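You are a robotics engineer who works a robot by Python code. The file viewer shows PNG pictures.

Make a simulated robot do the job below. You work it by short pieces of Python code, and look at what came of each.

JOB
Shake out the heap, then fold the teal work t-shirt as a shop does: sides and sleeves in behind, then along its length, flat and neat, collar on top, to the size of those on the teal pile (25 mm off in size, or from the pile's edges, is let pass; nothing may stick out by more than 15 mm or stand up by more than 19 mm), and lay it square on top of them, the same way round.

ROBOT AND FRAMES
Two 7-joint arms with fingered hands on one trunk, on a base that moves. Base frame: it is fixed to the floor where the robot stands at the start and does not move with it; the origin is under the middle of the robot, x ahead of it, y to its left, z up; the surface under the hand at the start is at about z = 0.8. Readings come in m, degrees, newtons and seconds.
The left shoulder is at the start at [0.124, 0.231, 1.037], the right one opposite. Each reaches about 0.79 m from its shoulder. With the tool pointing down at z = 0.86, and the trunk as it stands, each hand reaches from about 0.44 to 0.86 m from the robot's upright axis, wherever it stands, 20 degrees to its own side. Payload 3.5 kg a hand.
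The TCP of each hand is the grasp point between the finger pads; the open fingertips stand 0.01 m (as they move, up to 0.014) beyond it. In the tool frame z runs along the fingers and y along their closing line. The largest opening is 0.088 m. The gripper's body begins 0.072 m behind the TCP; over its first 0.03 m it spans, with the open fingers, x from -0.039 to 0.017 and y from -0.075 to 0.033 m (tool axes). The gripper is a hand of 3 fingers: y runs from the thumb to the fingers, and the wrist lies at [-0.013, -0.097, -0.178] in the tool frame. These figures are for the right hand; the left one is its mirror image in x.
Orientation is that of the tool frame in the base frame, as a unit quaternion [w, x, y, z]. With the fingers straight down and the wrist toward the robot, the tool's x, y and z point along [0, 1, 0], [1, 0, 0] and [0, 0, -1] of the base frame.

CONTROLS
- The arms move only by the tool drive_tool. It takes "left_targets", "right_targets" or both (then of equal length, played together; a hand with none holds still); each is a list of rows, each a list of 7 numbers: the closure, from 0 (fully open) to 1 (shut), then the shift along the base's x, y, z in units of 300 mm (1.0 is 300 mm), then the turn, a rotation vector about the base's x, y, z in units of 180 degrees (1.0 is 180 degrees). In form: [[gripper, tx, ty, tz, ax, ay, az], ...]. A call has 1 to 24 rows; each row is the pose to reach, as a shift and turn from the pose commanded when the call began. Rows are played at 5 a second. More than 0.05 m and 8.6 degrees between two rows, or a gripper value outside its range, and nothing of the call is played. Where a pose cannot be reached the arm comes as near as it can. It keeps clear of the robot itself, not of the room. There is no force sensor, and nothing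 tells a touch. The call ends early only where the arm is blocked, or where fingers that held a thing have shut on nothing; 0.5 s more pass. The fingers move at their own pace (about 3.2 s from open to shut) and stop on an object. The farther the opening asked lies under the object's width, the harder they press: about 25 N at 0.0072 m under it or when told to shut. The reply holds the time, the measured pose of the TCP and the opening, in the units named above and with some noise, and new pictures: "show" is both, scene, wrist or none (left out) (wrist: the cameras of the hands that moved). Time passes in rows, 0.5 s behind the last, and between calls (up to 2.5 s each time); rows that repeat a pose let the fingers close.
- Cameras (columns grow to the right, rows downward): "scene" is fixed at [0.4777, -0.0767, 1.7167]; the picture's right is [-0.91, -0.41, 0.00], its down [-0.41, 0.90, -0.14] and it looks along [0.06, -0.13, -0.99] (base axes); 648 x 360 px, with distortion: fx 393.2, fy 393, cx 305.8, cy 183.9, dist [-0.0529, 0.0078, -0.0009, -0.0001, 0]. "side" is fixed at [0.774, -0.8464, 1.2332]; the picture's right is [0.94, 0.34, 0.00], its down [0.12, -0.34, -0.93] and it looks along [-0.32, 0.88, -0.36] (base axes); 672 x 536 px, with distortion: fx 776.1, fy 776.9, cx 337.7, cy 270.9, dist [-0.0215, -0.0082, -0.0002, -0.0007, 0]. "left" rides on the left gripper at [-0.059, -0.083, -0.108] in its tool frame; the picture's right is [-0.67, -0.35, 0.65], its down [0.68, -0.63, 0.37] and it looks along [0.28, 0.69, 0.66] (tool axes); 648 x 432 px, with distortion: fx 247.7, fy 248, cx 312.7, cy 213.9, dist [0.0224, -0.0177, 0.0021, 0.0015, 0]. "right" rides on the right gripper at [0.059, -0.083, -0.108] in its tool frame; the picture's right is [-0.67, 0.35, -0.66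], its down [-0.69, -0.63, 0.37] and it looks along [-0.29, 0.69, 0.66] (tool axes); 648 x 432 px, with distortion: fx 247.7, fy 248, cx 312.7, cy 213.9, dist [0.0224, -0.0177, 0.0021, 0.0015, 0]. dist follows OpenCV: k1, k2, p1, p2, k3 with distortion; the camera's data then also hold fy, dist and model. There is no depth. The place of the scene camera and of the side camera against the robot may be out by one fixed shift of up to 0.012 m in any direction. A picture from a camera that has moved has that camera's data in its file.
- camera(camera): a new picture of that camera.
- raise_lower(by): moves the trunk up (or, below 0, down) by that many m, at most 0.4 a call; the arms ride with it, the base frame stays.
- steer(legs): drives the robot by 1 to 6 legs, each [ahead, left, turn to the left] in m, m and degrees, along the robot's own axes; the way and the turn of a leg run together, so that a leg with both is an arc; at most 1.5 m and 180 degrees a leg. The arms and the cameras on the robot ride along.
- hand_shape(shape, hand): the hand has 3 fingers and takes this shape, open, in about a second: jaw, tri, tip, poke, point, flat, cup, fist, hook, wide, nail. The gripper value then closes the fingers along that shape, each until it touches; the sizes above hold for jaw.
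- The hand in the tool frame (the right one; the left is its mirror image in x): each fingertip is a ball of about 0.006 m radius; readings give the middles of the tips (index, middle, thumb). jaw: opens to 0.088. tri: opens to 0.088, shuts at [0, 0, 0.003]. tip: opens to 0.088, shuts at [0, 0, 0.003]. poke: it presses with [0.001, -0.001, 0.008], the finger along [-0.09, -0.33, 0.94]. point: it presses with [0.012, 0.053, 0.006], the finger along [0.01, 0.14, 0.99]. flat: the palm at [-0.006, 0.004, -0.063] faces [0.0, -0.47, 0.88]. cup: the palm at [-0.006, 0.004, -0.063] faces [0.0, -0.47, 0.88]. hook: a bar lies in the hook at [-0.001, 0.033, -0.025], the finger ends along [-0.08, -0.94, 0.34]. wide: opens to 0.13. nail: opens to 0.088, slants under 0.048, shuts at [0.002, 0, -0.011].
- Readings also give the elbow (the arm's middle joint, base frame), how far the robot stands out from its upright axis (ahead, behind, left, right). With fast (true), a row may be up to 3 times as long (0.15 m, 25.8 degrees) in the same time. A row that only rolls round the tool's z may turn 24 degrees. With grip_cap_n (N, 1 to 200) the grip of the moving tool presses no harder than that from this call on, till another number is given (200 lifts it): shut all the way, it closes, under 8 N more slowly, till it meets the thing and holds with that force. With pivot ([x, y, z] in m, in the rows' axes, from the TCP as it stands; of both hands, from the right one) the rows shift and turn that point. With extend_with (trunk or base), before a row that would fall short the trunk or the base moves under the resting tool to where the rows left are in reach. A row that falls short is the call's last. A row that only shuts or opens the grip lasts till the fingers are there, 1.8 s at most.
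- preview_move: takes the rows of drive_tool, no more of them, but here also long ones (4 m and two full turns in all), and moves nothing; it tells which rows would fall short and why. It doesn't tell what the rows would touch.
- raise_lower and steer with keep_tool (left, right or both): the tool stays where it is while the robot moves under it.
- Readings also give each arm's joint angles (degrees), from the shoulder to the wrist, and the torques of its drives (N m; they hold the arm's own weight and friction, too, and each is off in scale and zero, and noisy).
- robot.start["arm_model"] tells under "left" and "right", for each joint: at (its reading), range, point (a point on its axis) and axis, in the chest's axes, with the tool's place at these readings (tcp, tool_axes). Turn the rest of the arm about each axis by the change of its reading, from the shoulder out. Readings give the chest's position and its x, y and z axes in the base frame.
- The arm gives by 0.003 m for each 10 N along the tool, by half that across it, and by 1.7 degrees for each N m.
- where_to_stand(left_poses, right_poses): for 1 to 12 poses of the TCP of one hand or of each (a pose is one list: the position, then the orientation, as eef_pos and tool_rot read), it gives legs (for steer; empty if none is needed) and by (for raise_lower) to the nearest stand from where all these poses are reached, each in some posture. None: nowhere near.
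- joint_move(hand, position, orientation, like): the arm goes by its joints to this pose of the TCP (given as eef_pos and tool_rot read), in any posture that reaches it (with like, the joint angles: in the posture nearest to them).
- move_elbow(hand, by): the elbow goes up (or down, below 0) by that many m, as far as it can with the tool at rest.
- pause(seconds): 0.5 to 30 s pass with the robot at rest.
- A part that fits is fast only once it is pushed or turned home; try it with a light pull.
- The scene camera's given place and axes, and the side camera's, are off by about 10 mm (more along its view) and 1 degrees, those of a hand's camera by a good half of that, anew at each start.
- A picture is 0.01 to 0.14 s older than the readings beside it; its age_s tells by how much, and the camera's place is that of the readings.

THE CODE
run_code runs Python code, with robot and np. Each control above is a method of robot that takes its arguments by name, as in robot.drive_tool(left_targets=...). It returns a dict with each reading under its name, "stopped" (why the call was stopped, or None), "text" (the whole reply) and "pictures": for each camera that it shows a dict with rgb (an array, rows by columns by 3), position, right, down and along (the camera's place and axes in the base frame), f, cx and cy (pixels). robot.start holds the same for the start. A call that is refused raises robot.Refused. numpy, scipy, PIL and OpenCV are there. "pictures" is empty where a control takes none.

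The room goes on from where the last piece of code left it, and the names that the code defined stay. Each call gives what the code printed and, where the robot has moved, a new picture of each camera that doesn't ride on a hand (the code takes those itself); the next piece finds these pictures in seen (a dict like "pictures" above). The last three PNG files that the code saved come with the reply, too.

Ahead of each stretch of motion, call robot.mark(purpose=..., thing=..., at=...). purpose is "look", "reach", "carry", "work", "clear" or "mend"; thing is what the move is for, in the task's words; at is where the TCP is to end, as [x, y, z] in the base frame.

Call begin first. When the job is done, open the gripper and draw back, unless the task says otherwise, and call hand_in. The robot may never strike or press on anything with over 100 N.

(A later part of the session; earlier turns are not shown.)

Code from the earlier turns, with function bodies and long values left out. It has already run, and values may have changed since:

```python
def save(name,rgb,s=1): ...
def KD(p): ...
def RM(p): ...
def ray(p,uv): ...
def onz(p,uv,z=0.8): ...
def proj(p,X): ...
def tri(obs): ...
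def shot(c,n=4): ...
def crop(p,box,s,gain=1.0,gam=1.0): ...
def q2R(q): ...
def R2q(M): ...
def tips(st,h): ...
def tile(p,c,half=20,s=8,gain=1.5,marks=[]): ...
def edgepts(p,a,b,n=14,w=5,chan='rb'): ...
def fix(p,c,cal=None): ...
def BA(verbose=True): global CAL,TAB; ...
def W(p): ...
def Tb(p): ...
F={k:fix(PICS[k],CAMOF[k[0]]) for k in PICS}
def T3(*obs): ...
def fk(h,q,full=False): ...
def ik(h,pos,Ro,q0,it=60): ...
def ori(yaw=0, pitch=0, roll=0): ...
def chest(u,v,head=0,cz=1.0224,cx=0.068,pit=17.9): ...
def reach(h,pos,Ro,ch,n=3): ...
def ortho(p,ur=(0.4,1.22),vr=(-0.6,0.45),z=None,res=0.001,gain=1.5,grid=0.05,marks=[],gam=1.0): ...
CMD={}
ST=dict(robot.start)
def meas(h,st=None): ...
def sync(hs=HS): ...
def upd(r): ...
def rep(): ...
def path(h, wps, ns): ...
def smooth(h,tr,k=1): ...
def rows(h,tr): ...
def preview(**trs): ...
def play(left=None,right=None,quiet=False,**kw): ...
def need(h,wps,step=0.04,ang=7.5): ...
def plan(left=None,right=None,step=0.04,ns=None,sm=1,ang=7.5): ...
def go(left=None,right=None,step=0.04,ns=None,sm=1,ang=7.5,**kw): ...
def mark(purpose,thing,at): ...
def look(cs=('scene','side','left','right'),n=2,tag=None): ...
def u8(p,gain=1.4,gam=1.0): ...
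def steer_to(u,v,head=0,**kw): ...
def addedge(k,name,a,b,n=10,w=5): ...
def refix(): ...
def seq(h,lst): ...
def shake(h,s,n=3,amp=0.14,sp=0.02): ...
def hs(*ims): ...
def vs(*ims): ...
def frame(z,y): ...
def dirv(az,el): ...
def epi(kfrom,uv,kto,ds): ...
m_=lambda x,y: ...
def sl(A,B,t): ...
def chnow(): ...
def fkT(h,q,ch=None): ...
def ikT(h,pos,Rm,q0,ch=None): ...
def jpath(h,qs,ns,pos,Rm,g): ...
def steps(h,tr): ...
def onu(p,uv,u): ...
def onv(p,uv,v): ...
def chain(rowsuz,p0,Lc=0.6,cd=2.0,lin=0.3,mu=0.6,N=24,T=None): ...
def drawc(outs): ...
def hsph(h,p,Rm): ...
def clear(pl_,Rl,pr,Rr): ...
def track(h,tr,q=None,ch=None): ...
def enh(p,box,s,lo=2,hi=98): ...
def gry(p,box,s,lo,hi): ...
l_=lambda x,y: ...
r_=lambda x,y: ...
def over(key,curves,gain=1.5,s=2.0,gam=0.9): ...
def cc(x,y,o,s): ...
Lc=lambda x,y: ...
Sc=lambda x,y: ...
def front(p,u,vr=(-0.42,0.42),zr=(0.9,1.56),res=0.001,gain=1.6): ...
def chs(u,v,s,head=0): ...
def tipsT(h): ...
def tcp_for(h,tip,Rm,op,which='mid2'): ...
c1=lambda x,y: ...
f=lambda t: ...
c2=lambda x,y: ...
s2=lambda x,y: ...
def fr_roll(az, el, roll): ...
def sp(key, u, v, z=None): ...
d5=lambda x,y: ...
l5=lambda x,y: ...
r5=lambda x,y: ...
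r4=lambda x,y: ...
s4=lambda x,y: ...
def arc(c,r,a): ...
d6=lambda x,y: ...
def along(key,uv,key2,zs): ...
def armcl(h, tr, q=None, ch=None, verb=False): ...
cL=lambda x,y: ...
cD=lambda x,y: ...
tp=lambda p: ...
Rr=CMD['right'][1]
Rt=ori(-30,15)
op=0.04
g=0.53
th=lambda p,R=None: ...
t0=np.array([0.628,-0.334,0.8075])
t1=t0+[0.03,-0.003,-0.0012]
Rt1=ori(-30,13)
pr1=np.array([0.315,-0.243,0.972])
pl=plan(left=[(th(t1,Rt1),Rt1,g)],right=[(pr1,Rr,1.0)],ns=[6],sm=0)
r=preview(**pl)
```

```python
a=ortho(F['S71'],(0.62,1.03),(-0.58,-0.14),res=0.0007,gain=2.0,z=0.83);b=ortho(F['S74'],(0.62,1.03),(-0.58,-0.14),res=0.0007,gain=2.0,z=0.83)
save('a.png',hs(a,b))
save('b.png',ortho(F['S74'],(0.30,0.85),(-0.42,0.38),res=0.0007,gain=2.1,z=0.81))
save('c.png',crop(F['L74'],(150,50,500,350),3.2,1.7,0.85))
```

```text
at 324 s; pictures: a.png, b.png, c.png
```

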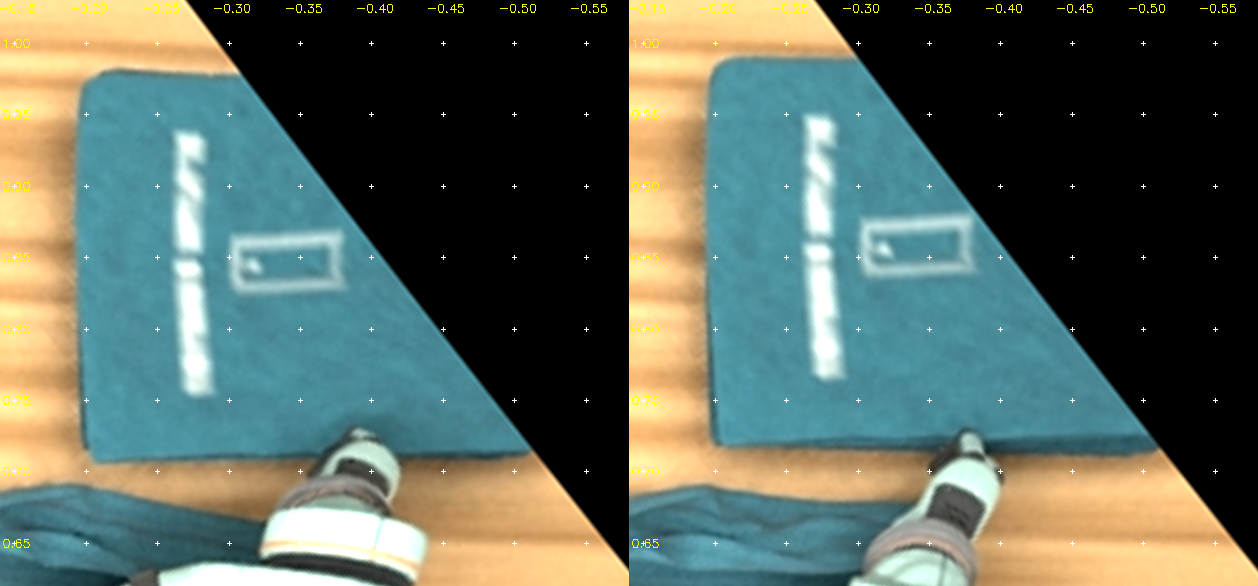

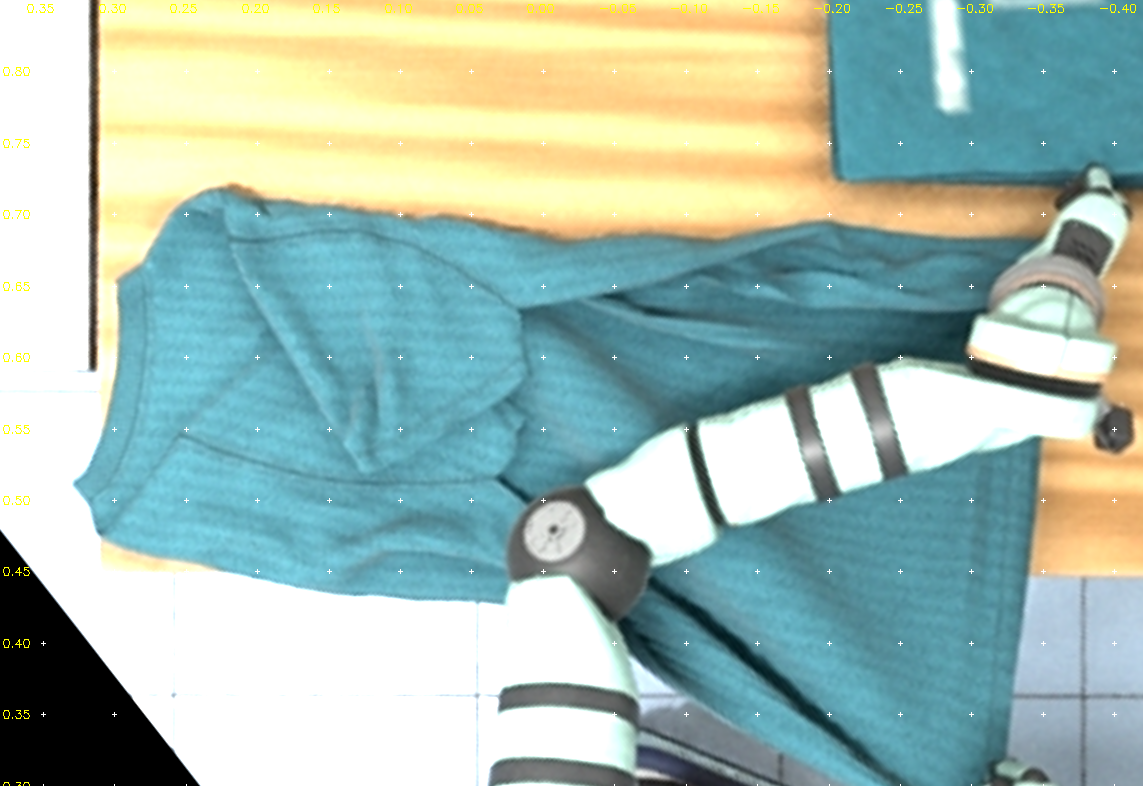

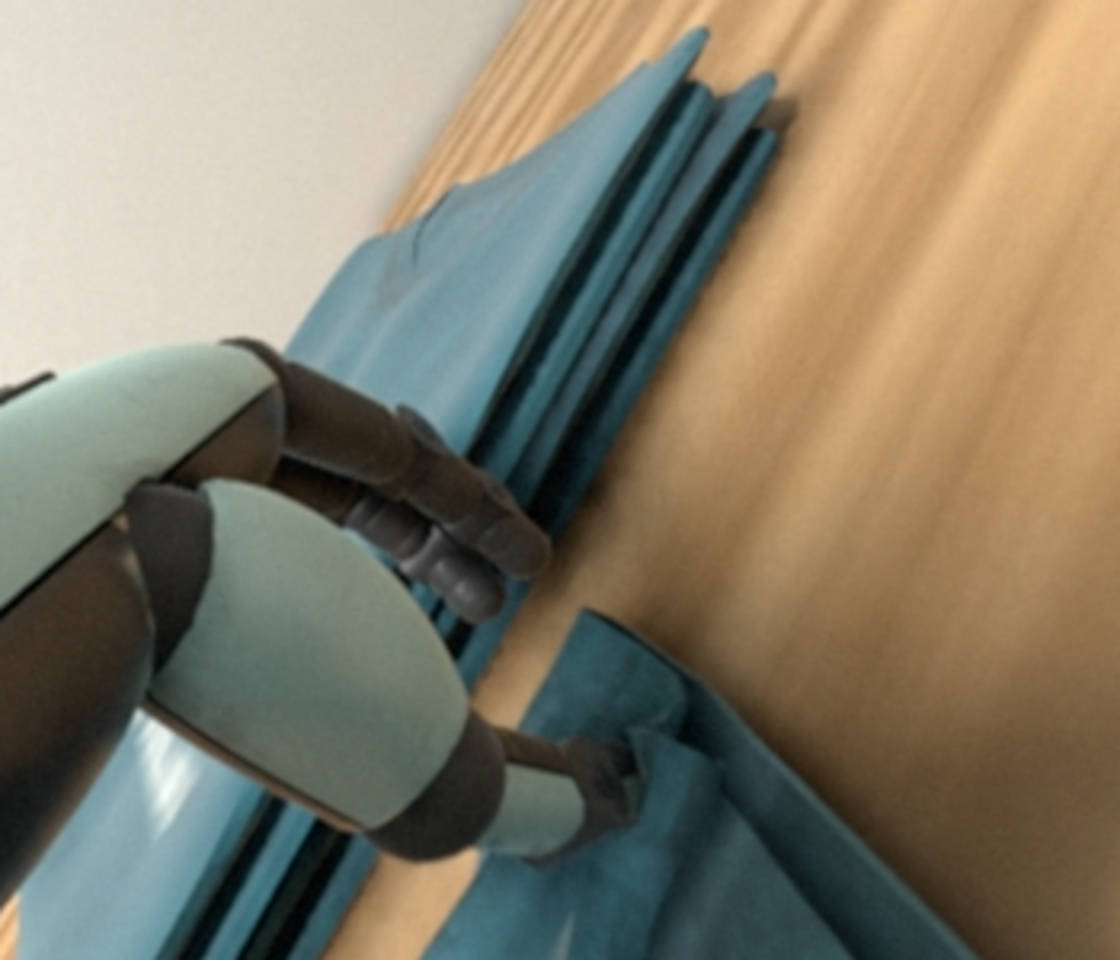

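```python
t2=t1+[-0.008,0,0.0014]
pr2=np.array([0.305,-0.22,1.0])
pl=plan(left=[(th(t1+[-0.004,0,0.0014],Rt1),Rt1,g),(th(t2,Rt1),Rt1,g)],right=[(pr1*0.8+pr2*0.2,Rr,1.0),(pr2,Rr,1.0)],ns=[1,4],sm=0)
r=preview(**pl);print(r['text'][:20])
if 'every row' in r['text']:
    play(**pl);print(tipsT('left').round(4),ST['left_joint torques'])
    o=look(tag='75',n=3)
    save('c.png',crop(F['L75'],(200,150,520,432),3.2,1.7,0.85))
    save('a.png',ortho(F['L75'],(0.55,0.76),(-0.42,-0.22),res=0.00025,gain=1.7,z=0.805,grid=0.02))
```

```text
right hand would fall short: row 4, 5 (row 4: the arm would meet the robot's body; short by 0.004 m and 0.0 degrees; the last pose is in reach with the trunk moved by 0.05 m; with extend_with the robot looks for a place from which the rows are in reach)
left fingertips at the last pose, as now bent (base frame): [[0.584, -0.524, 0.821], [0.594, -0.514, 0.821], [0.549, -0.484, 0.808]]
right fingertips at the last pose, as now bent (base frame): [[0.245, -0.281, 0.997], [0.243, -0.296, 0.997], [0.235, -0.288, 0.997]]
right hand would fal
at 325 s; pictures: scene, side
```

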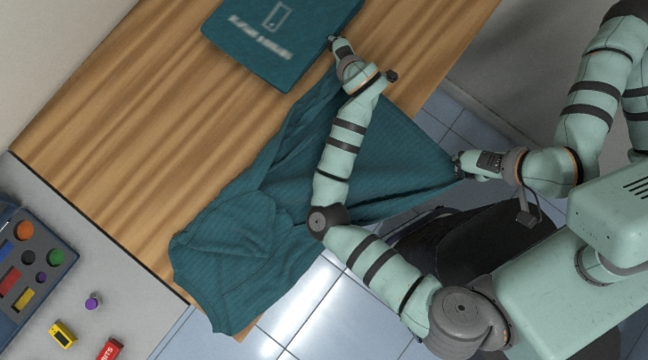

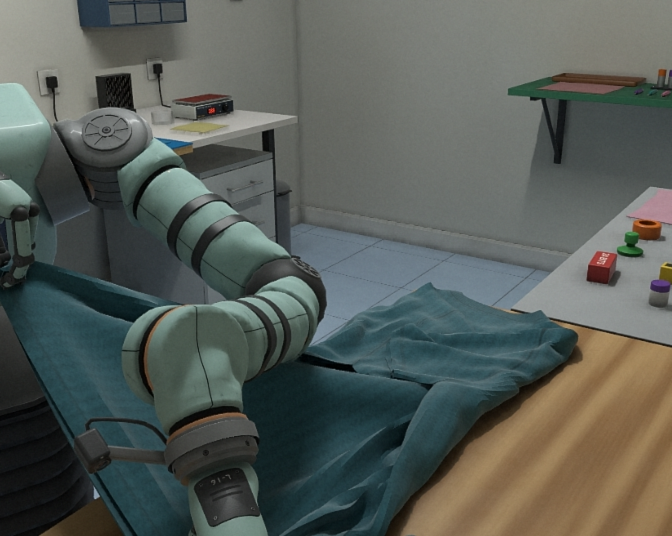

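```python
pr2=np.array([0.322,-0.218,1.035]);Rr2=ori(5,-14)
pl=plan(left=[(th(t1+[-0.004,0,0.0014],Rt1),Rt1,g),(th(t2,Rt1),Rt1,g)],right=[(pr1*0.85+pr2*0.15,sl(Rr,Rr2,0.15),1.0),(pr2,Rr2,1.0)],ns=[1,5],sm=0)
r=preview(**pl);print(r['text'][:20])
if 'every row' in r['text']:
    play(**pl);print(tipsT('left').round(4),ST['left_joint torques'])
    o=look(tag='75',n=3)
    save('c.png',crop(F['L75'],(200,150,520,432),3.2,1.7,0.85))
    save('a.png',ortho(F['L75'],(0.55,0.76),(-0.42,-0.22),res=0.00025,gain=1.7,z=0.805,grid=0.02))
```

```text
right hand would fall short: row 4, 5, 6 (row 4: the arm would meet the robot's body; short by 0.014 m and 3.0 degrees; the last pose is in reach with the trunk moved by 0.05 m; with extend_with the robot looks for a place from which the rows are in reach)
left fingertips at the last pose, as now bent (base frame): [[0.584, -0.524, 0.821], [0.594, -0.514, 0.821], [0.549, -0.484, 0.808]]
right fingertips at the last pose, as now bent (base frame): [[0.262, -0.284, 1.032], [0.259, -0.298, 1.032], [0.251, -0.289, 1.034]]
right hand would fal
at 325 s; pictures: scene, side
```

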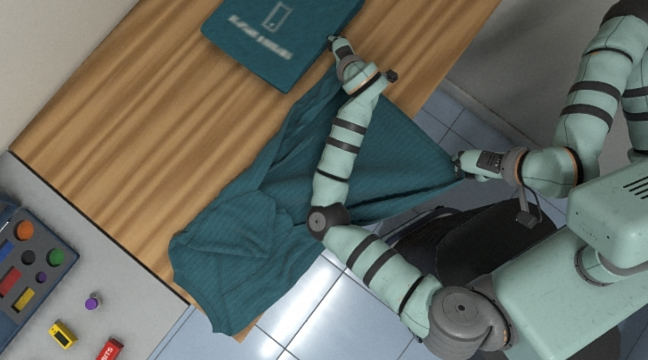

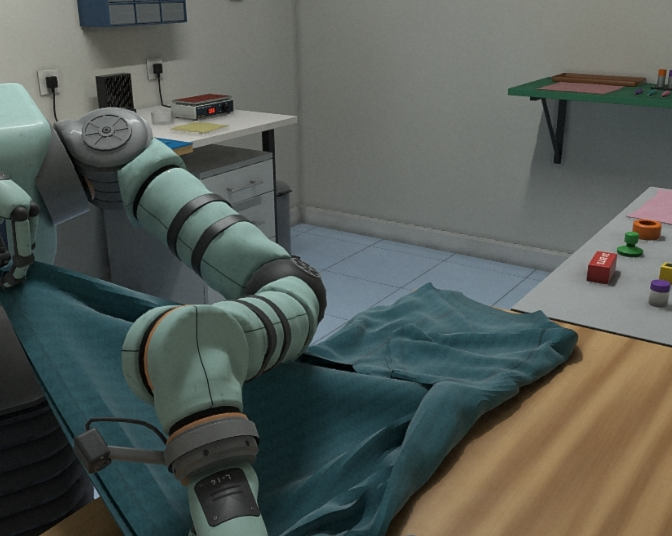

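```python
import io,contextlib
def pv(**pl):
    with contextlib.redirect_stdout(io.StringIO()): r=preview(**pl)
    return r['text'].split('\n')[0][:170]
for p,Rm in [((0.322,-0.218,1.035),ori(10,8)),((0.322,-0.218,1.035),ori(35,0)),((0.322,-0.218,1.035),ori(-15,0)),((0.335,-0.22,1.05),ori(10,0)),((0.305,-0.23,1.0),ori(30,-10))]:
    print(p,pv(**plan(right=[(p,Rm,1.0)],ns=[6],sm=0)))
```

```text
(0.322, -0.218, 1.035) right hand would fall short: row 4, 5, 6 (row 4: the arm would meet the robot's body; short by 0.013 m and 2.0 degrees; the last pose is in reach with the trunk moved by 
(0.322, -0.218, 1.035) every row is in reach
(0.322, -0.218, 1.035) right hand would fall short: row 3, 4, 5, 6 (row 3: the arm would meet the robot's body; short by 0.012 m and 4.0 degrees; the last pose is in reach with the trunk moved 
(0.335, -0.22, 1.05) right hand would fall short: row 3, 4, 5, 6 (row 3: the arm would meet the robot's body; short by 0.006 m and 0.0 degrees; the last pose is in reach with the trunk moved 
(0.305, -0.23, 1.0) every row is in reach
at 325 s; pictures: scene, side
```

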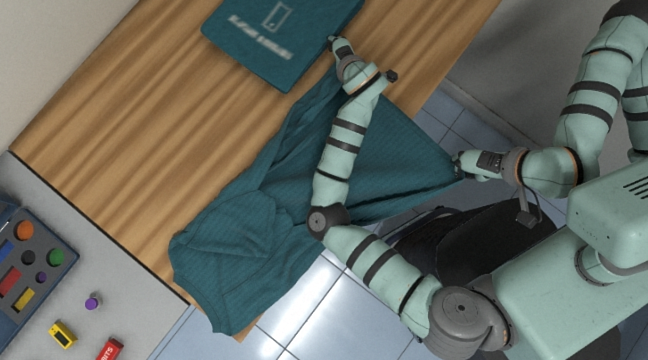

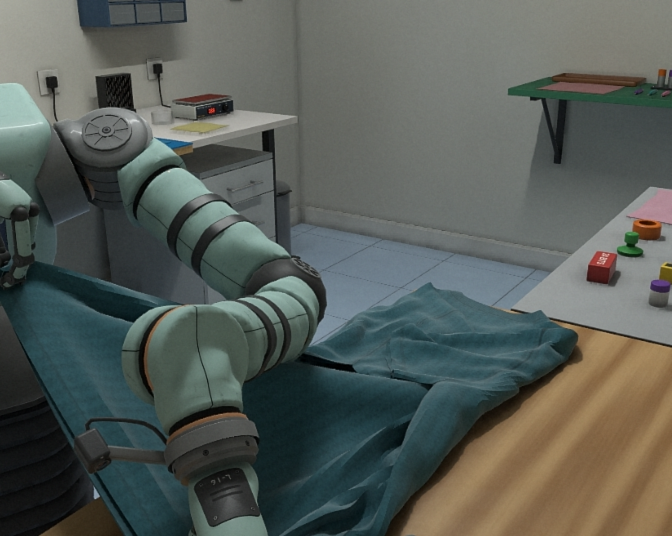

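```python
pr2=np.array([0.322,-0.218,1.03]);Rr2=ori(35,-3)
pl=plan(left=[(th(t1+[-0.004,0,0.0014],Rt1),Rt1,g),(th(t2,Rt1),Rt1,g)],right=[(pr1*0.85+pr2*0.15,sl(Rr,Rr2,0.17),1.0),(pr2,Rr2,1.0)],ns=[1,5],sm=0)
s=pv(**pl);print(s)
if 'every row' in s:
    play(**pl);print(tipsT('left').round(4),ST['left_joint torques'])
    o=look(tag='75',n=3)
    save('c.png',crop(F['L75'],(200,150,520,432),3.2,1.7,0.85))
    save('a.png',ortho(F['L75'],(0.55,0.76),(-0.42,-0.22),res=0.00025,gain=1.7,z=0.805,grid=0.02))
```

```text
every row is in reach
t 327.5 stopped None base [-0.0192 -0.1722] -22.4 chest [ 0.0399 -0.1965  1.0279] 17.5 [-0.116, 0.339]
left [ 0.6723 -0.3522  0.8175] err mm [-0.1 -2.3  1.8] deg 0.2 open 0.0411 q [72.5, 35.1, -39.1, 86.1, 50.3, -83.2, 68.4] elb [ 0.46 -0.01  0.9 ]
right [ 0.3219 -0.2199  1.0299] err mm [-0.1 -1.9 -0.1] deg 0.4 open 0.0 q [118.2, 31.9, -47.9, 121.0, 121.9, -109.7, 96.0] elb [ 0.27 -0.55  1.12]
[[ 0.6928 -0.3701  0.8204]
 [ 0.6999 -0.3568  0.8206]
 [ 0.6497 -0.3399  0.8081]] [13.64, 4.46, 3.63, 4.39, -0.13, 0.19, 0.08]
at 329 s; pictures: scene, side, c.png, a.png
```

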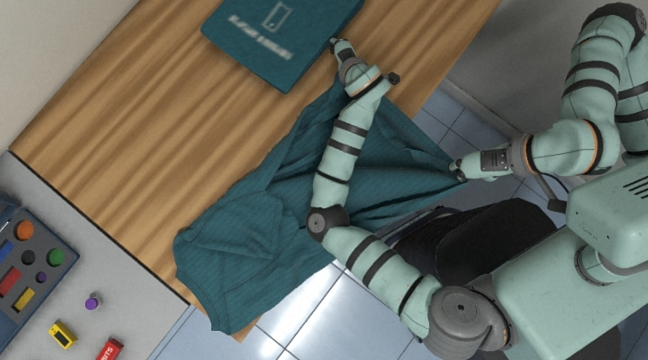

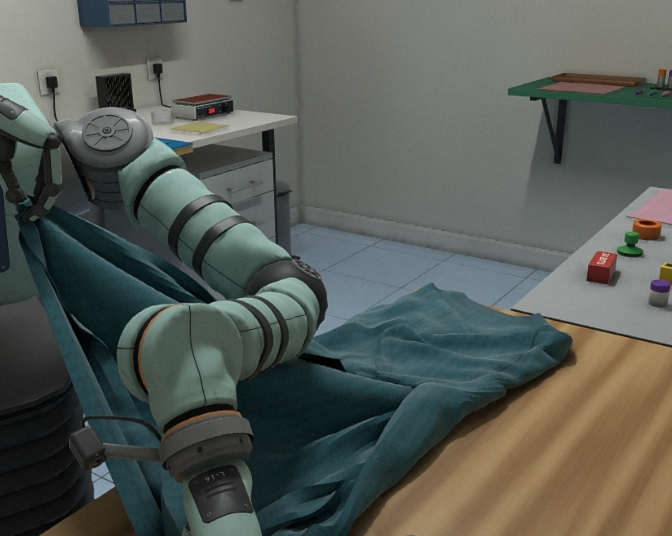

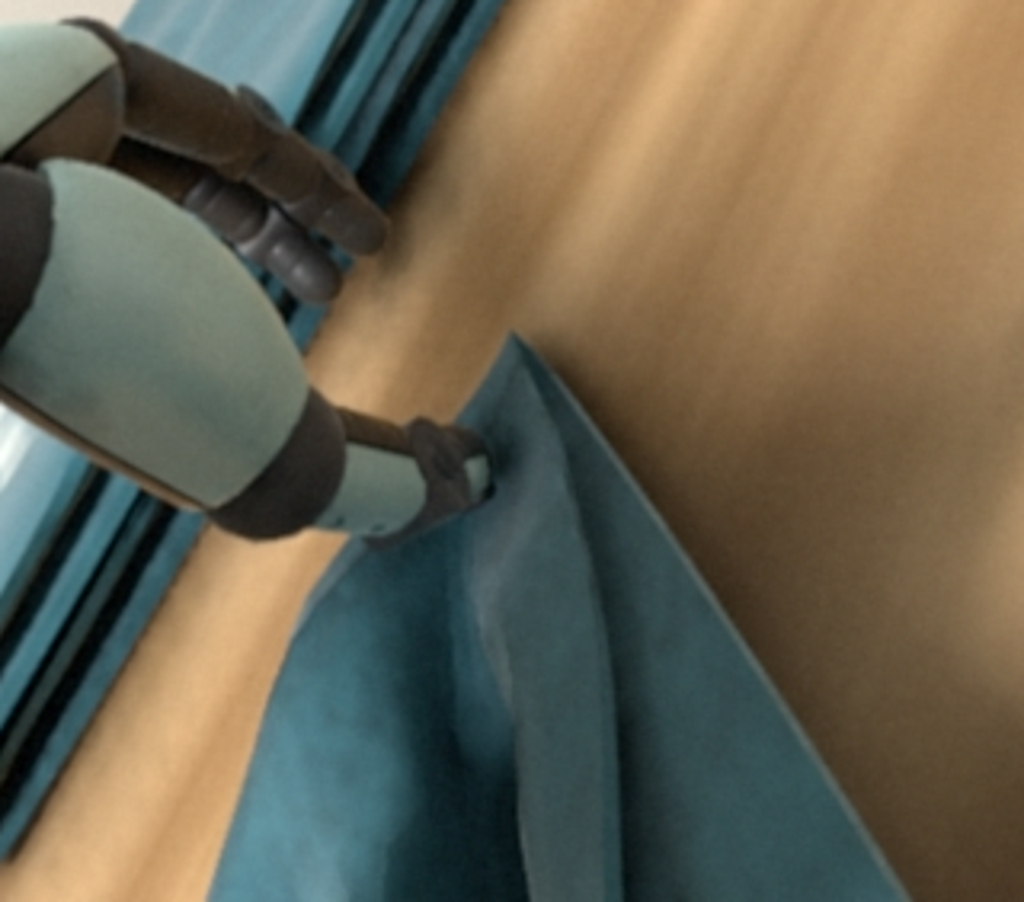

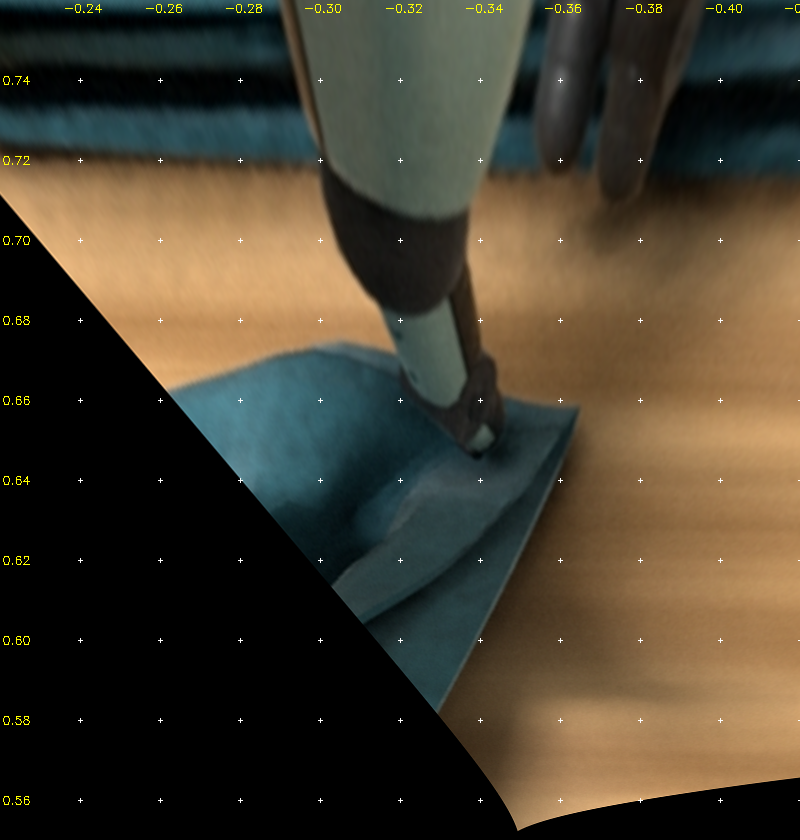

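```python
Rp=ori(-52,-3);op=0.034;g=0.6
e0=np.array([0.0,0.0025,-0.002])   # steady offset of this arm here
tA=np.array([0.644,-0.3345,0.8058])+e0
pA=tcp_for('left',tA,Rp,op,'thumb')
mark('reach','teal work t-shirt (far hem corner)',pA)
pr3=np.array([0.35,-0.24,0.99]);Rr3=ori(28,-3)
cur=CMD['left'][0]
pl=plan(left=[(cur,Rt1,0.55),(pA*0.7+cur*0.3+[0,0,0.005],sl(Rt1,Rp,0.7),g),(pA+[0,0,0.004],Rp,g),(pA,Rp,g)],right=[(pr3,Rr3,1.0)]*4,ns=[2,3,2,1],sm=0)
s=pv(**pl);print(s,steps('left',pl['left']))
if 'every row' in s:
    play(**pl);print(tipsT('left').round(4),ST['left_joint torques'])
    o=look(tag='76',n=3)
    save('c.png',crop(F['L76'],(200,150,520,432),3.2,1.7,0.85))
    save('b.png',ortho(F['S76'],(0.30,0.85),(-0.42,0.38),res=0.0007,gain=2.1,z=0.81))
```

```text
every row is in reach (np.float64(0.0040000000000000036), np.float64(6.333798418161594))
t 330.7 stopped None base [-0.0192 -0.1722] -22.4 chest [ 0.039  -0.1962  1.0282] 17.4 [-0.116, 0.339]
left [ 0.6585 -0.3534  0.8103] err mm [-0.3 -2.5  5.8] deg 0.4 open 0.0354 q [79.5, 34.3, -38.9, 71.7, 78.5, -85.4, 37.3] elb [ 0.47 -0.03  0.93]
right [ 0.3489 -0.2409  0.99  ] err mm [-1.1 -0.9  0. ] deg 0.2 open 0.0 q [112.5, 33.8, -52.2, 122.5, 114.4, -108.8, 97.9] elb [ 0.27 -0.57  1.1 ]
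[[ 0.6693 -0.3747  0.8063]
 [ 0.6805 -0.3649  0.8057]
 [ 0.6445 -0.3345  0.8085]] [10.46, 1.94, 0.91, 3.22, 0.42, -0.24, 0.03]
at 332 s; pictures: scene, side, c.png, b.png
```

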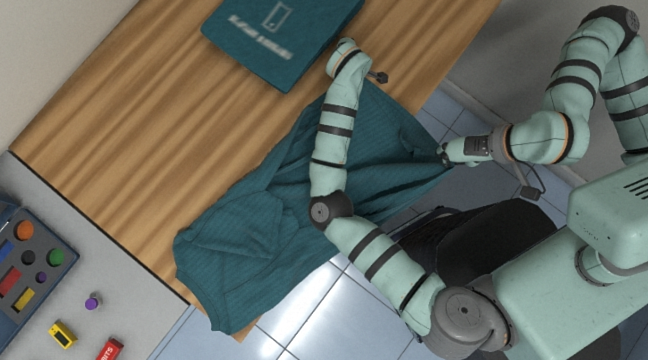

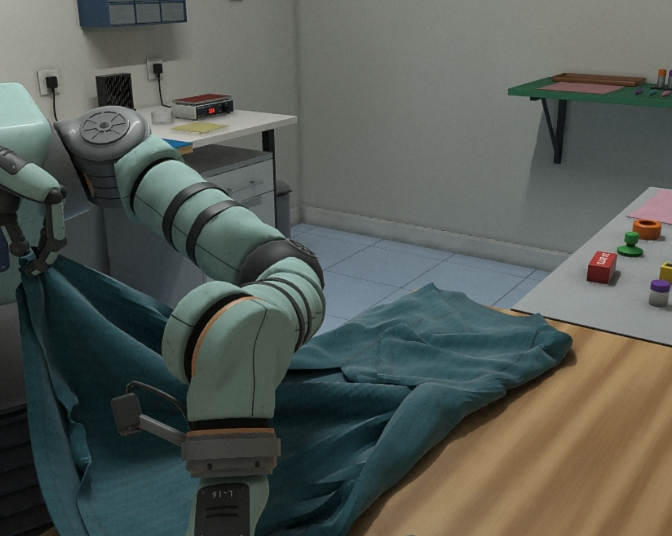

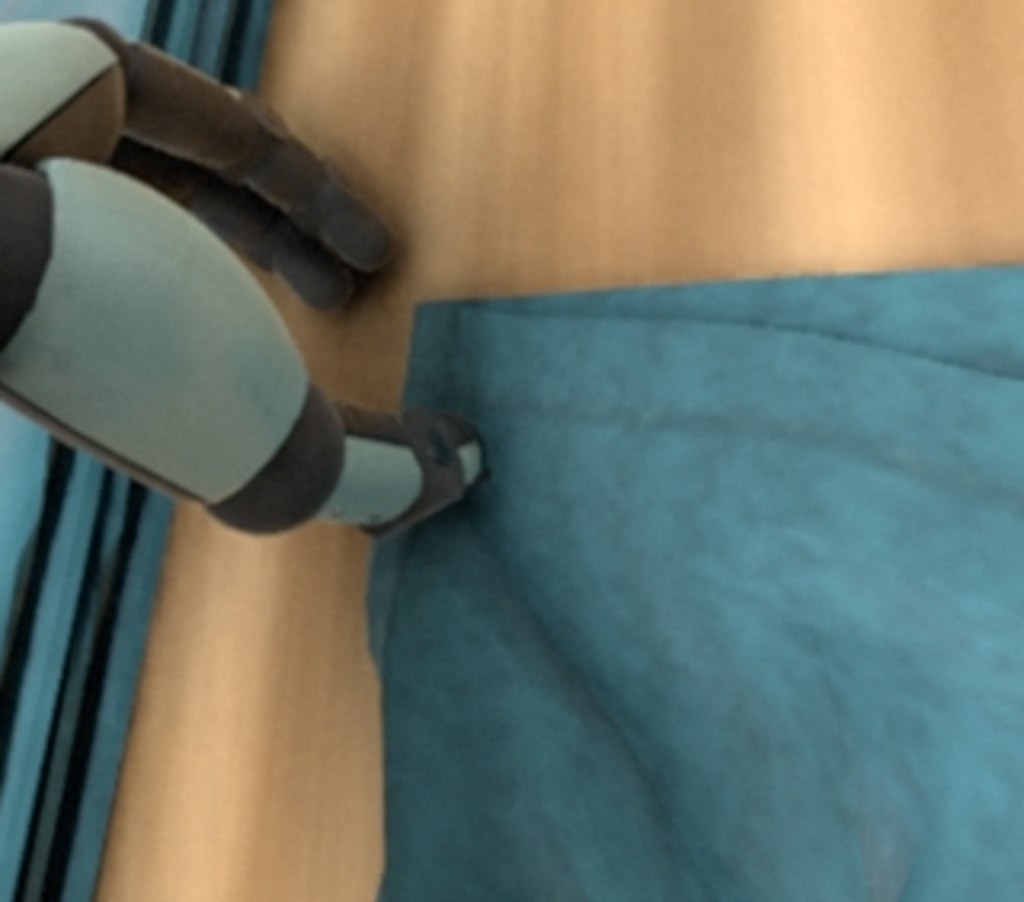

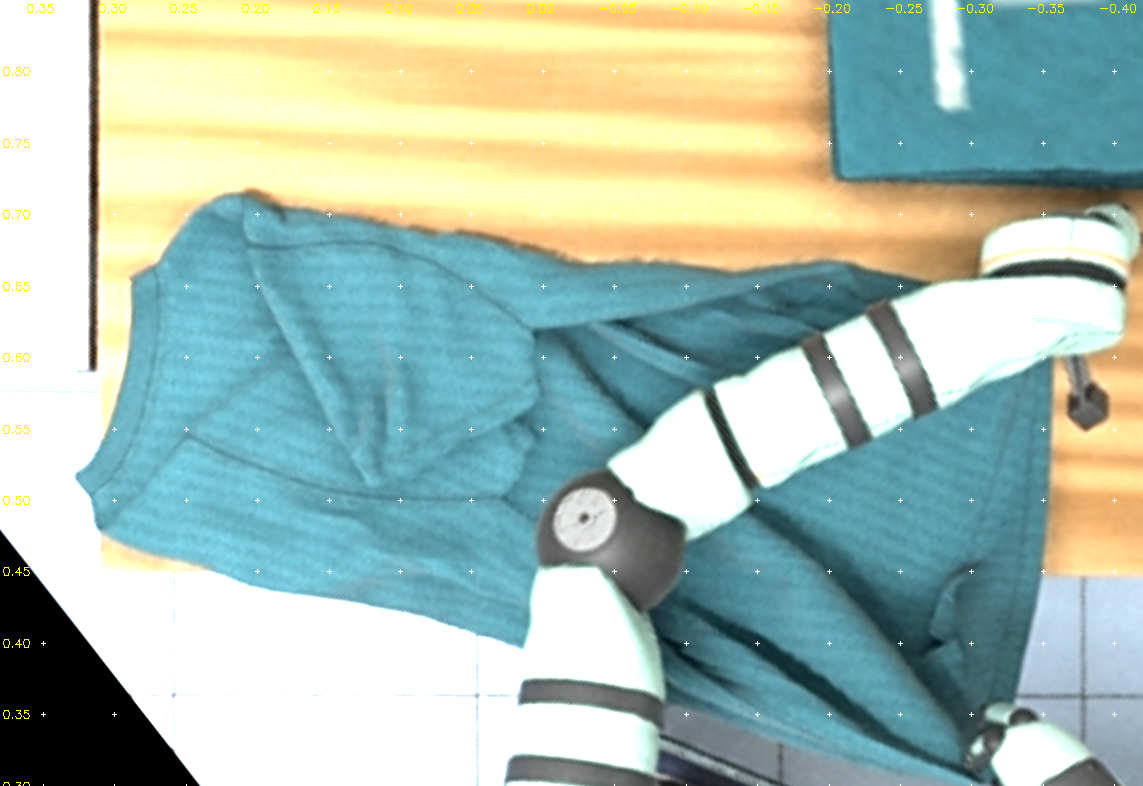

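```python
pB=pA+[-0.004,0.005,0.001];Rp0=ori(-52,0)
play(left=[(pA+[0,0,0.0005],Rp,0.66),(pA*0.5+pB*0.5,Rp,0.78),(pB,Rp0,0.9),(pB,Rp0,1.0),(pB,Rp0,1.0),(pB,Rp0,1.0),(pB,Rp0,1.0)])
mark('mend','teal work t-shirt (stretch the hem)',(0.79,-0.27,0.96))
pl=plan(left=[((0.665,-0.335,0.875),ori(-48,0),1.0)],ns=[3],sm=0)
play(**pl)
o=look(tag='77',n=3)
save('c.png',crop(F['L77'],(200,150,520,432),3.2,1.7,0.85))
```

```text
STOPPED time: 335.4
left_eef_pos: [0.5518, -0.4946, 0.8089]
left_tool_rot: [-0.002, 0.978, 0.209, 0.0]
left_opening: 0.0
left_shape: jaw
left_fingertips: [[-0.0044, 0.0007, 0.0033], [0.0091, -0.0002, 0.0024], [0.0005, 0.0043, 0.0011]]
left_joint angles: [76.9, 36.2, -38.3, 76.9, 76.7, -83.8, 38.6]
left_joint torques: [14.59, 4.79, 3.58, 4.67, 0.03, 0.31, 0.12]
left_elbow: [0.447, -0.13, 0.923]
right_eef_pos: [0.2819, -0.318, 0.9898]
right_tool_rot: [-0.018, 0.613, 0.789, -0.022]
right_opening: 0.0
right_shape: jaw
right_fingertips: [[0.0051, 0.0005, 0.003], [-0.0096, 0.0013, 0.0035], [-0.0015, -0.0081
t 335.4 stopped stopped in row 6 (left hand): the held thing left the tool; the commanded pose is now the measured one base [-0.0192 -0.1722] -22.4 chest [ 0.0404 -0.1967  1.0278] 17.5 [-0.116, 0.338]
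left [ 0.6539 -0.3487  0.8089] err mm [-1.  -2.7  3.4] deg 0.2 open 0.0 q [76.9, 36.2, -38.3, 76.9, 76.7, -83.8, 38.6] elb [ 0.47 -0.02  0.92]
right [ 0.3496 -0.2416  0.9898] err mm [-0.4 -1.6 -0.2] deg 0.3 open 0.0 q [112.7, 33.9, -52.2, 122.6, 114.6, -108.8, 98.1] elb [ 0.27 -0.57  1.1 ]
t 336.7 stopped None base [-0.0192 -0.1722] -22.4 chest [ 0.0402 -0.1967  1.0279] 17.5 [-0.116, 0.338]
left [ 0.6648 -0.3345  0.8752] err mm [-0.2  0.5  0.2] deg 0.4 open 0.0 q [82.4, 39.7, -36.4, 78.3, 82.4, -91.7, 45.4] elb [ 0.48 -0.01  0.96]
right [ 0.3494 -0.2415  0.9897] err mm [-0.6 -1.5 -0.3] deg 0.3 open 0.0 q [112.7, 33.9, -52.2, 122.6, 114.5, -108.8, 98.1] elb [ 0.27 -0.57  1.1 ]
at 337 s; pictures: scene, side, c.png
```

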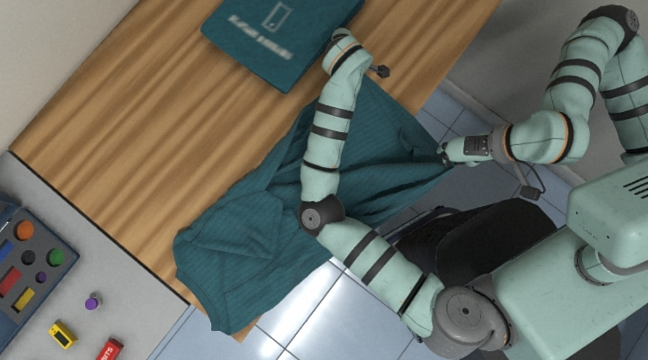

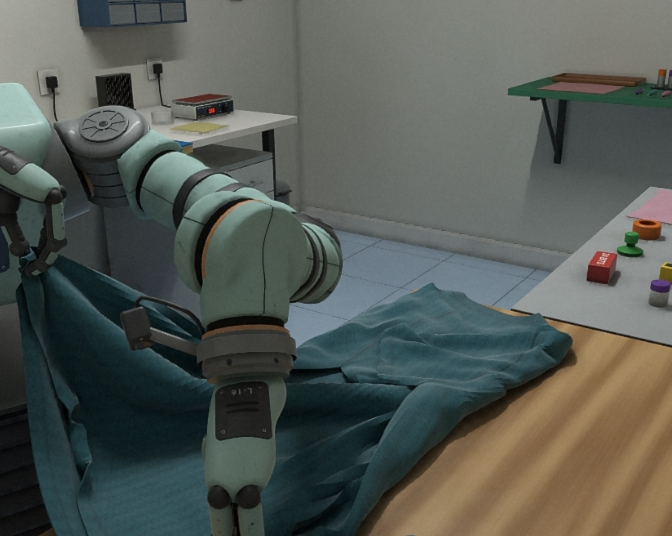

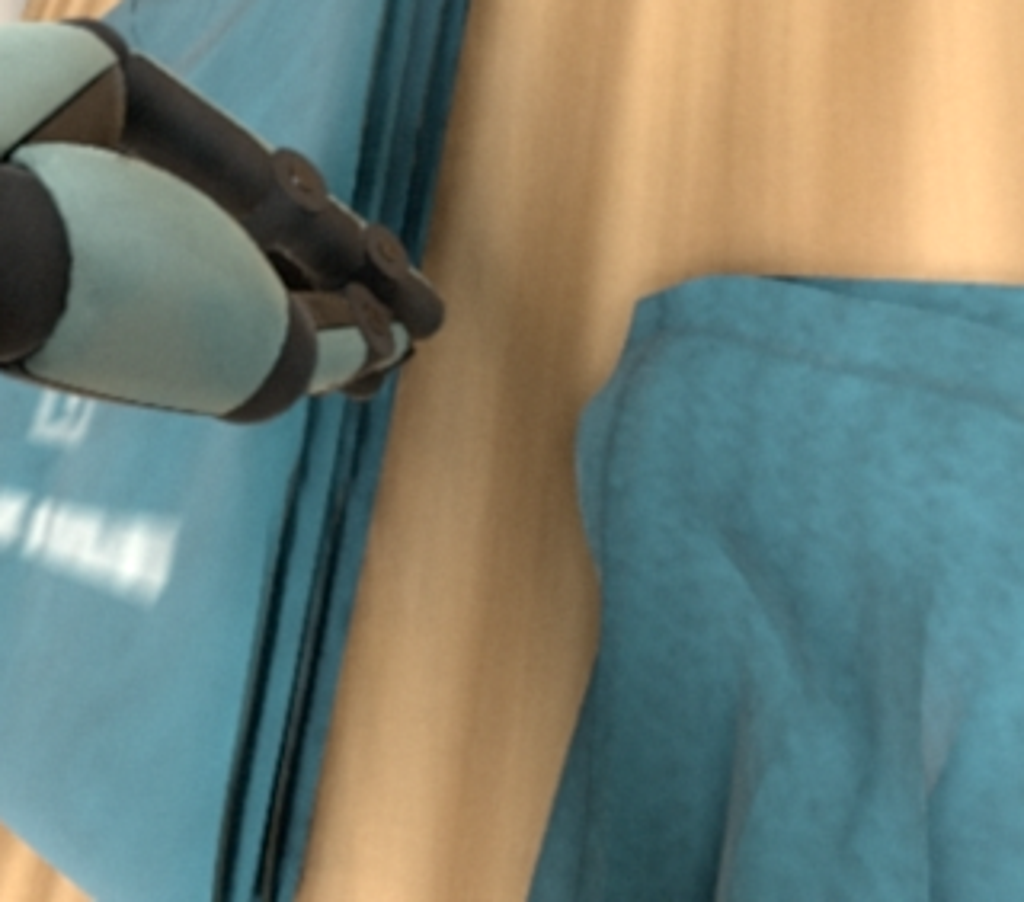

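```python
save('a.png',ortho(F['L77'],(0.55,0.74),(-0.42,-0.22),res=0.00025,gain=1.7,z=0.803,grid=0.02))
```

```text
at 337 s; pictures: a.png
```

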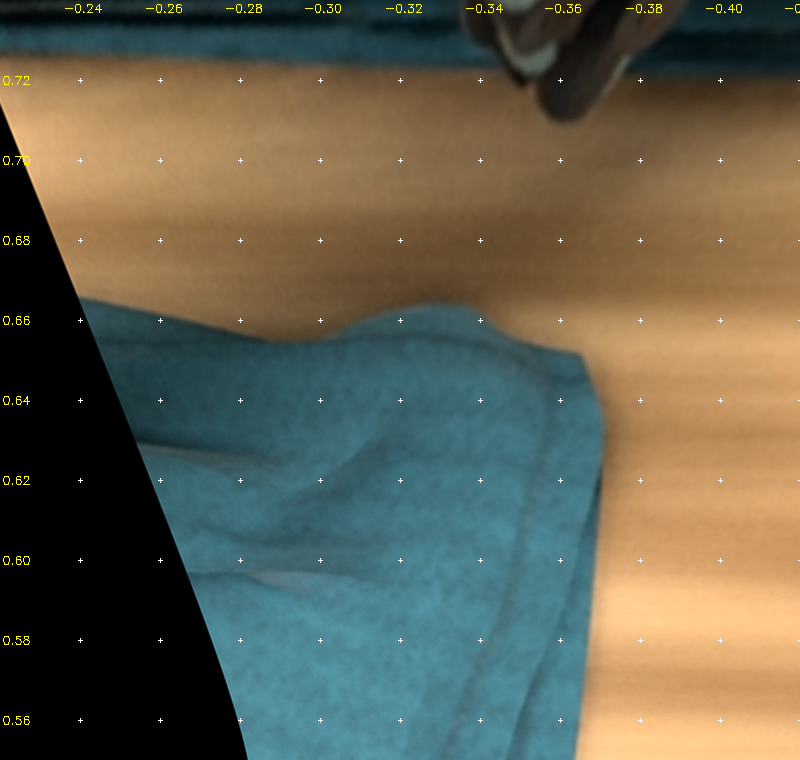

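```python
Rp=ori(-15,-2);pA=np.array([0.639,-0.341,0.8062])
mark('mend','teal work t-shirt (far hem corner)',pA)
play(left=[(CMD['left'][0],CMD['left'][1],0.48)],quiet=True)
pl=plan(left=[(pA+[0,0,0.02],Rp,0.48),(pA,Rp,0.48)],ns=[5,2],sm=0)
s=pv(**pl);print(s,steps('left',pl['left']))
if 'every row' in s:
    play(**pl);print(tipsT('left').round(4),ST['left_joint torques'])
    o=look(('left',),tag='78',n=2)
    save('c.png',crop(F['L78'],(200,150,520,432),2.6,1.7,0.85))
```

```text
every row is in reach (np.float64(0.011123740378128246), np.float64(6.61177375730379))
t 339.9 stopped None base [-0.0192 -0.1722] -22.4 chest [ 0.0387 -0.1963  1.0282] 17.4 [-0.116, 0.338]
left [ 0.6391 -0.341   0.8095] err mm [0.1 0.  3.3] deg 0.5 open 0.0455 q [79.7, 34.2, -45.4, 83.0, 68.5, -105.8, 92.9] elb [ 0.47 -0.04  0.93]
right [ 0.3485 -0.2415  0.99  ] err mm [-1.5 -1.5  0. ] deg 0.2 open 0.0 q [112.5, 33.9, -52.2, 122.6, 114.4, -108.8, 97.9] elb [ 0.27 -0.57  1.1 ]
[[ 0.6653 -0.3529  0.8058]
 [ 0.6693 -0.3392  0.8055]
 [ 0.6092 -0.3331  0.8081]] [10.77, 1.95, 1.54, 2.95, 0.72, 0.24, 0.05]
at 340 s; pictures: scene, side, c.png
```

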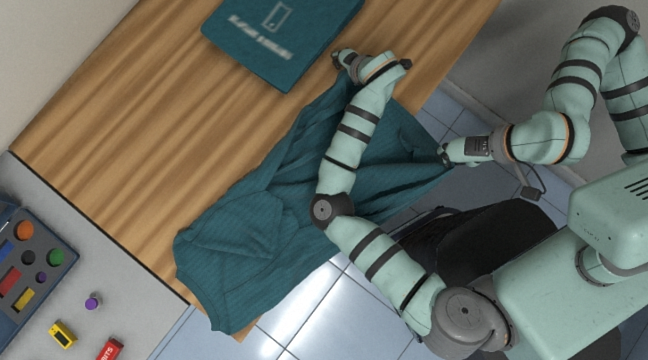

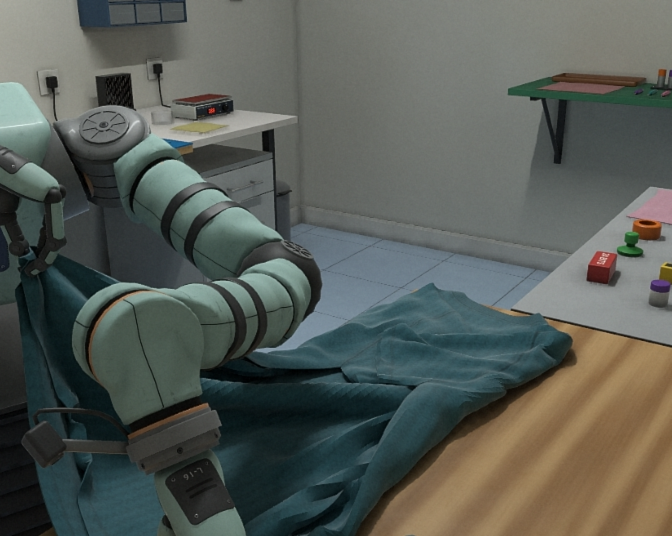

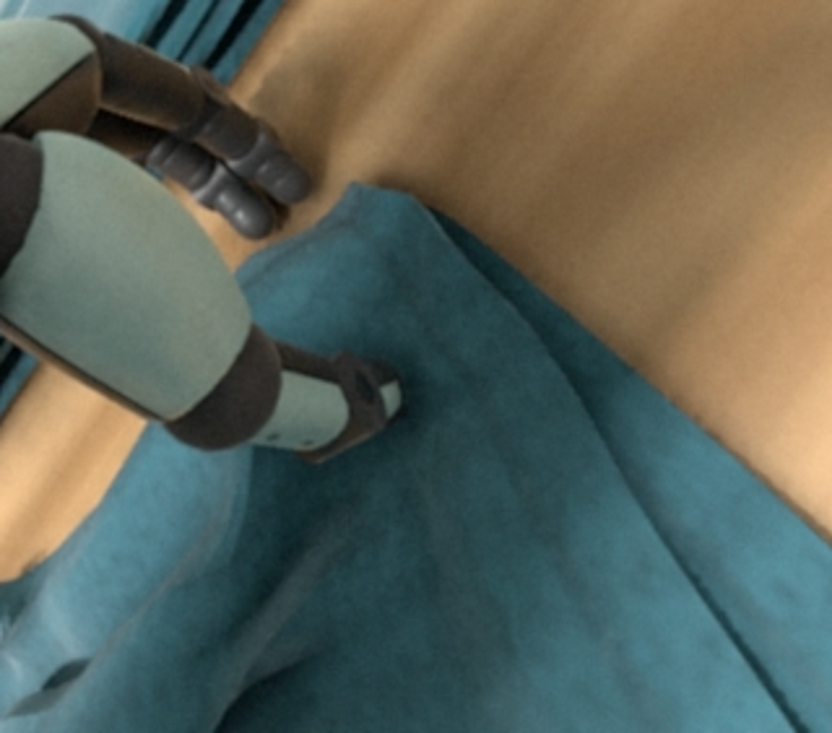

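```python
pB=pA+[0,0,0.001];Rp0=ori(-15,-1)
ok=play(left=[(pA,Rp,0.56),(pA,Rp,0.64),(pA,Rp,0.72),(pA,Rp,0.8),(pB,Rp0,0.9),(pB,Rp0,1.0),(pB,Rp0,1.0),(pB,Rp0,1.0)])
print(ST['left_fingertips'])
if ok:
    pl=plan(left=[((0.655,-0.33,0.865),ori(-18,0),1.0)],ns=[3],sm=0)
    play(**pl)
o=look(tag='79',n=3)
save('c.png',crop(F['L79'],(200,150,520,432),3,1.7,0.85))
```

```text
t 343.8 stopped None base [-0.0192 -0.1722] -22.4 chest [ 0.0393 -0.1964  1.028 ] 17.5 [-0.116, 0.338]
left [ 0.639  -0.3413  0.8088] err mm [-0.  -0.3  1.6] deg 0.3 open 0.0055 q [79.4, 34.3, -45.7, 83.8, 67.5, -105.6, 93.4] elb [ 0.47 -0.03  0.93]
right [ 0.349  -0.2414  0.99  ] err mm [-1.  -1.4  0. ] deg 0.2 open 0.0 q [112.6, 33.9, -52.2, 122.6, 114.5, -108.8, 98.0] elb [ 0.27 -0.57  1.1 ]
[[-0.0103, 0.0069, 0.0027], [0.0057, 0.0056, 0.0028], [-0.0037, -0.0059, 0.0]]
t 345.0 stopped None base [-0.0192 -0.1722] -22.4 chest [ 0.0402 -0.1969  1.0279] 17.5 [-0.116, 0.338]
left [ 0.6557 -0.3296  0.8647] err mm [ 0.7  0.4 -0.3] deg 0.3 open 0.0035 q [83.6, 37.5, -42.0, 83.7, 73.8, -108.6, 88.4] elb [ 0.47 -0.03  0.96]
right [ 0.3495 -0.2417  0.9897] err mm [-0.5 -1.7 -0.3] deg 0.3 open 0.0 q [112.7, 33.9, -52.2, 122.6, 114.5, -108.8, 98.0] elb [ 0.27 -0.57  1.1 ]
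at 346 s; pictures: scene, side, c.png
```

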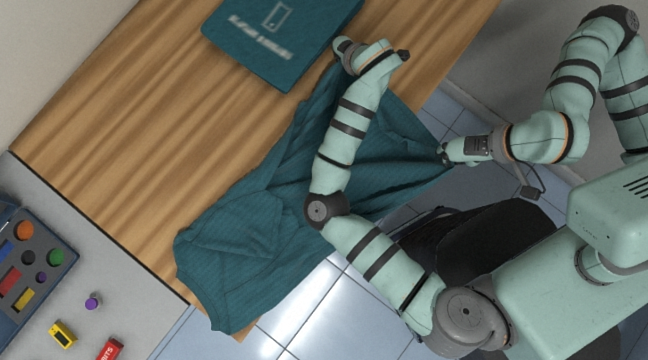

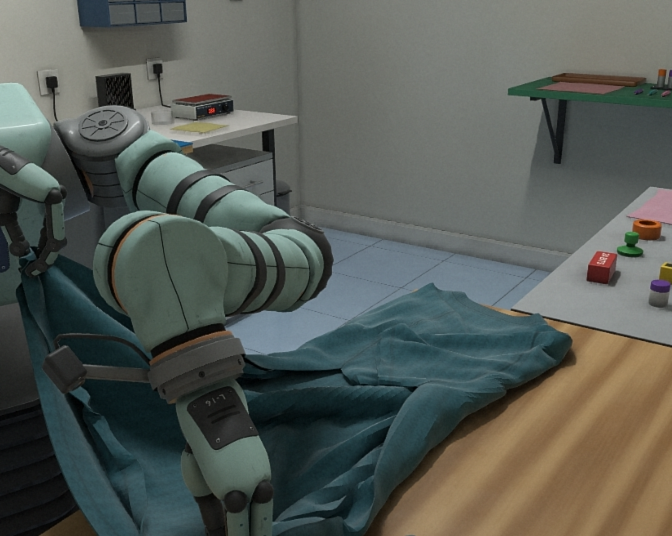

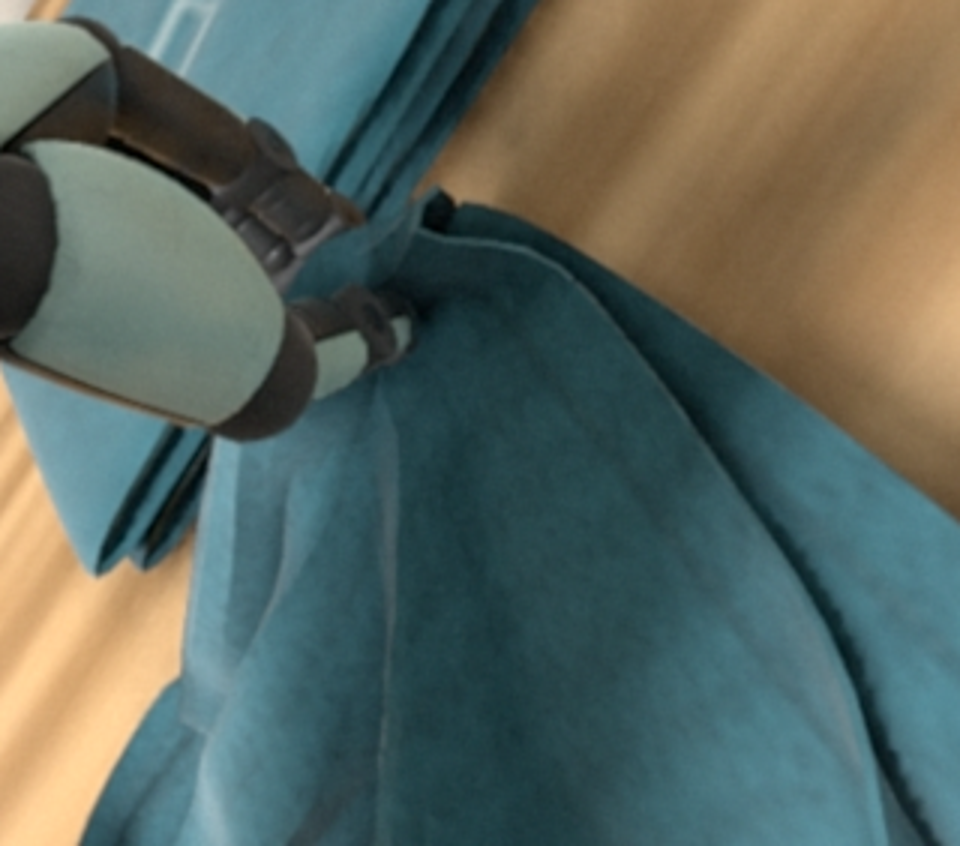

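```python
pL=np.array([0.785,-0.245,0.96]);RL=ori(-22,10);pR=np.array([0.39,-0.255,0.975]);RR=ori(22,-3)
mark('mend','teal work t-shirt (stretch the hem)',pL)
pl=plan(left=[((0.70,-0.29,0.925),ori(-20,4),1.0),(pL,RL,1.0)],right=[((0.355,-0.245,0.985),ori(26,-3),1.0),(pR,RR,1.0)],ns=[3,5])
print([round(np.linalg.norm(a[0]-b[0]),3) for a,b in zip(pl['left'],pl['right'])]);armcl('left',pl['left'][-1:],verb=True)
s=pv(**pl);print(s)
if 'every row' in s:
    play(**pl)
    o=look(tag='80',n=3)
    save('b.png',ortho(F['S80'],(0.30,0.90),(-0.42,0.38),res=0.0007,gain=2.1,z=0.81))
    save('a.png',crop(F['D80'],(0,150,672,536),2,1.5,0.9))
    save('c.png',hs(u8(F['L80'],1.4,0.9),u8(F['R80'],1.4,0.9)))
```

```text
[np.float64(0.343), np.float64(0.347), np.float64(0.353), np.float64(0.36), np.float64(0.368), np.float64(0.377), np.float64(0.386), np.float64(0.395)]
[ 0.785 -0.245  0.96 ] elb [0.49 0.   1.01] wr [ 0.67 -0.19  1.12] 0.208 0.0 [ 90.  46. -33.  64.  70. -87.  53.]
every row is in reach
t 347.7 stopped None base [-0.0192 -0.1722] -22.4 chest [ 0.0403 -0.1965  1.0279] 17.5 [-0.116, 0.338]
left [ 0.7852 -0.2441  0.9596] err mm [ 0.2  0.9 -0.4] deg 0.4 open 0.0018 q [89.1, 46.2, -32.6, 65.5, 70.2, -88.2, 53.5] elb [0.48 0.   1.  ]
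right [ 0.3895 -0.2565  0.9744] err mm [-0.5 -1.5 -0.6] deg 0.3 open 0.0 q [110.2, 34.2, -54.8, 117.7, 109.7, -108.4, 96.8] elb [ 0.27 -0.57  1.08]
at 348 s; pictures: scene, side, b.png, a.png, c.png
```

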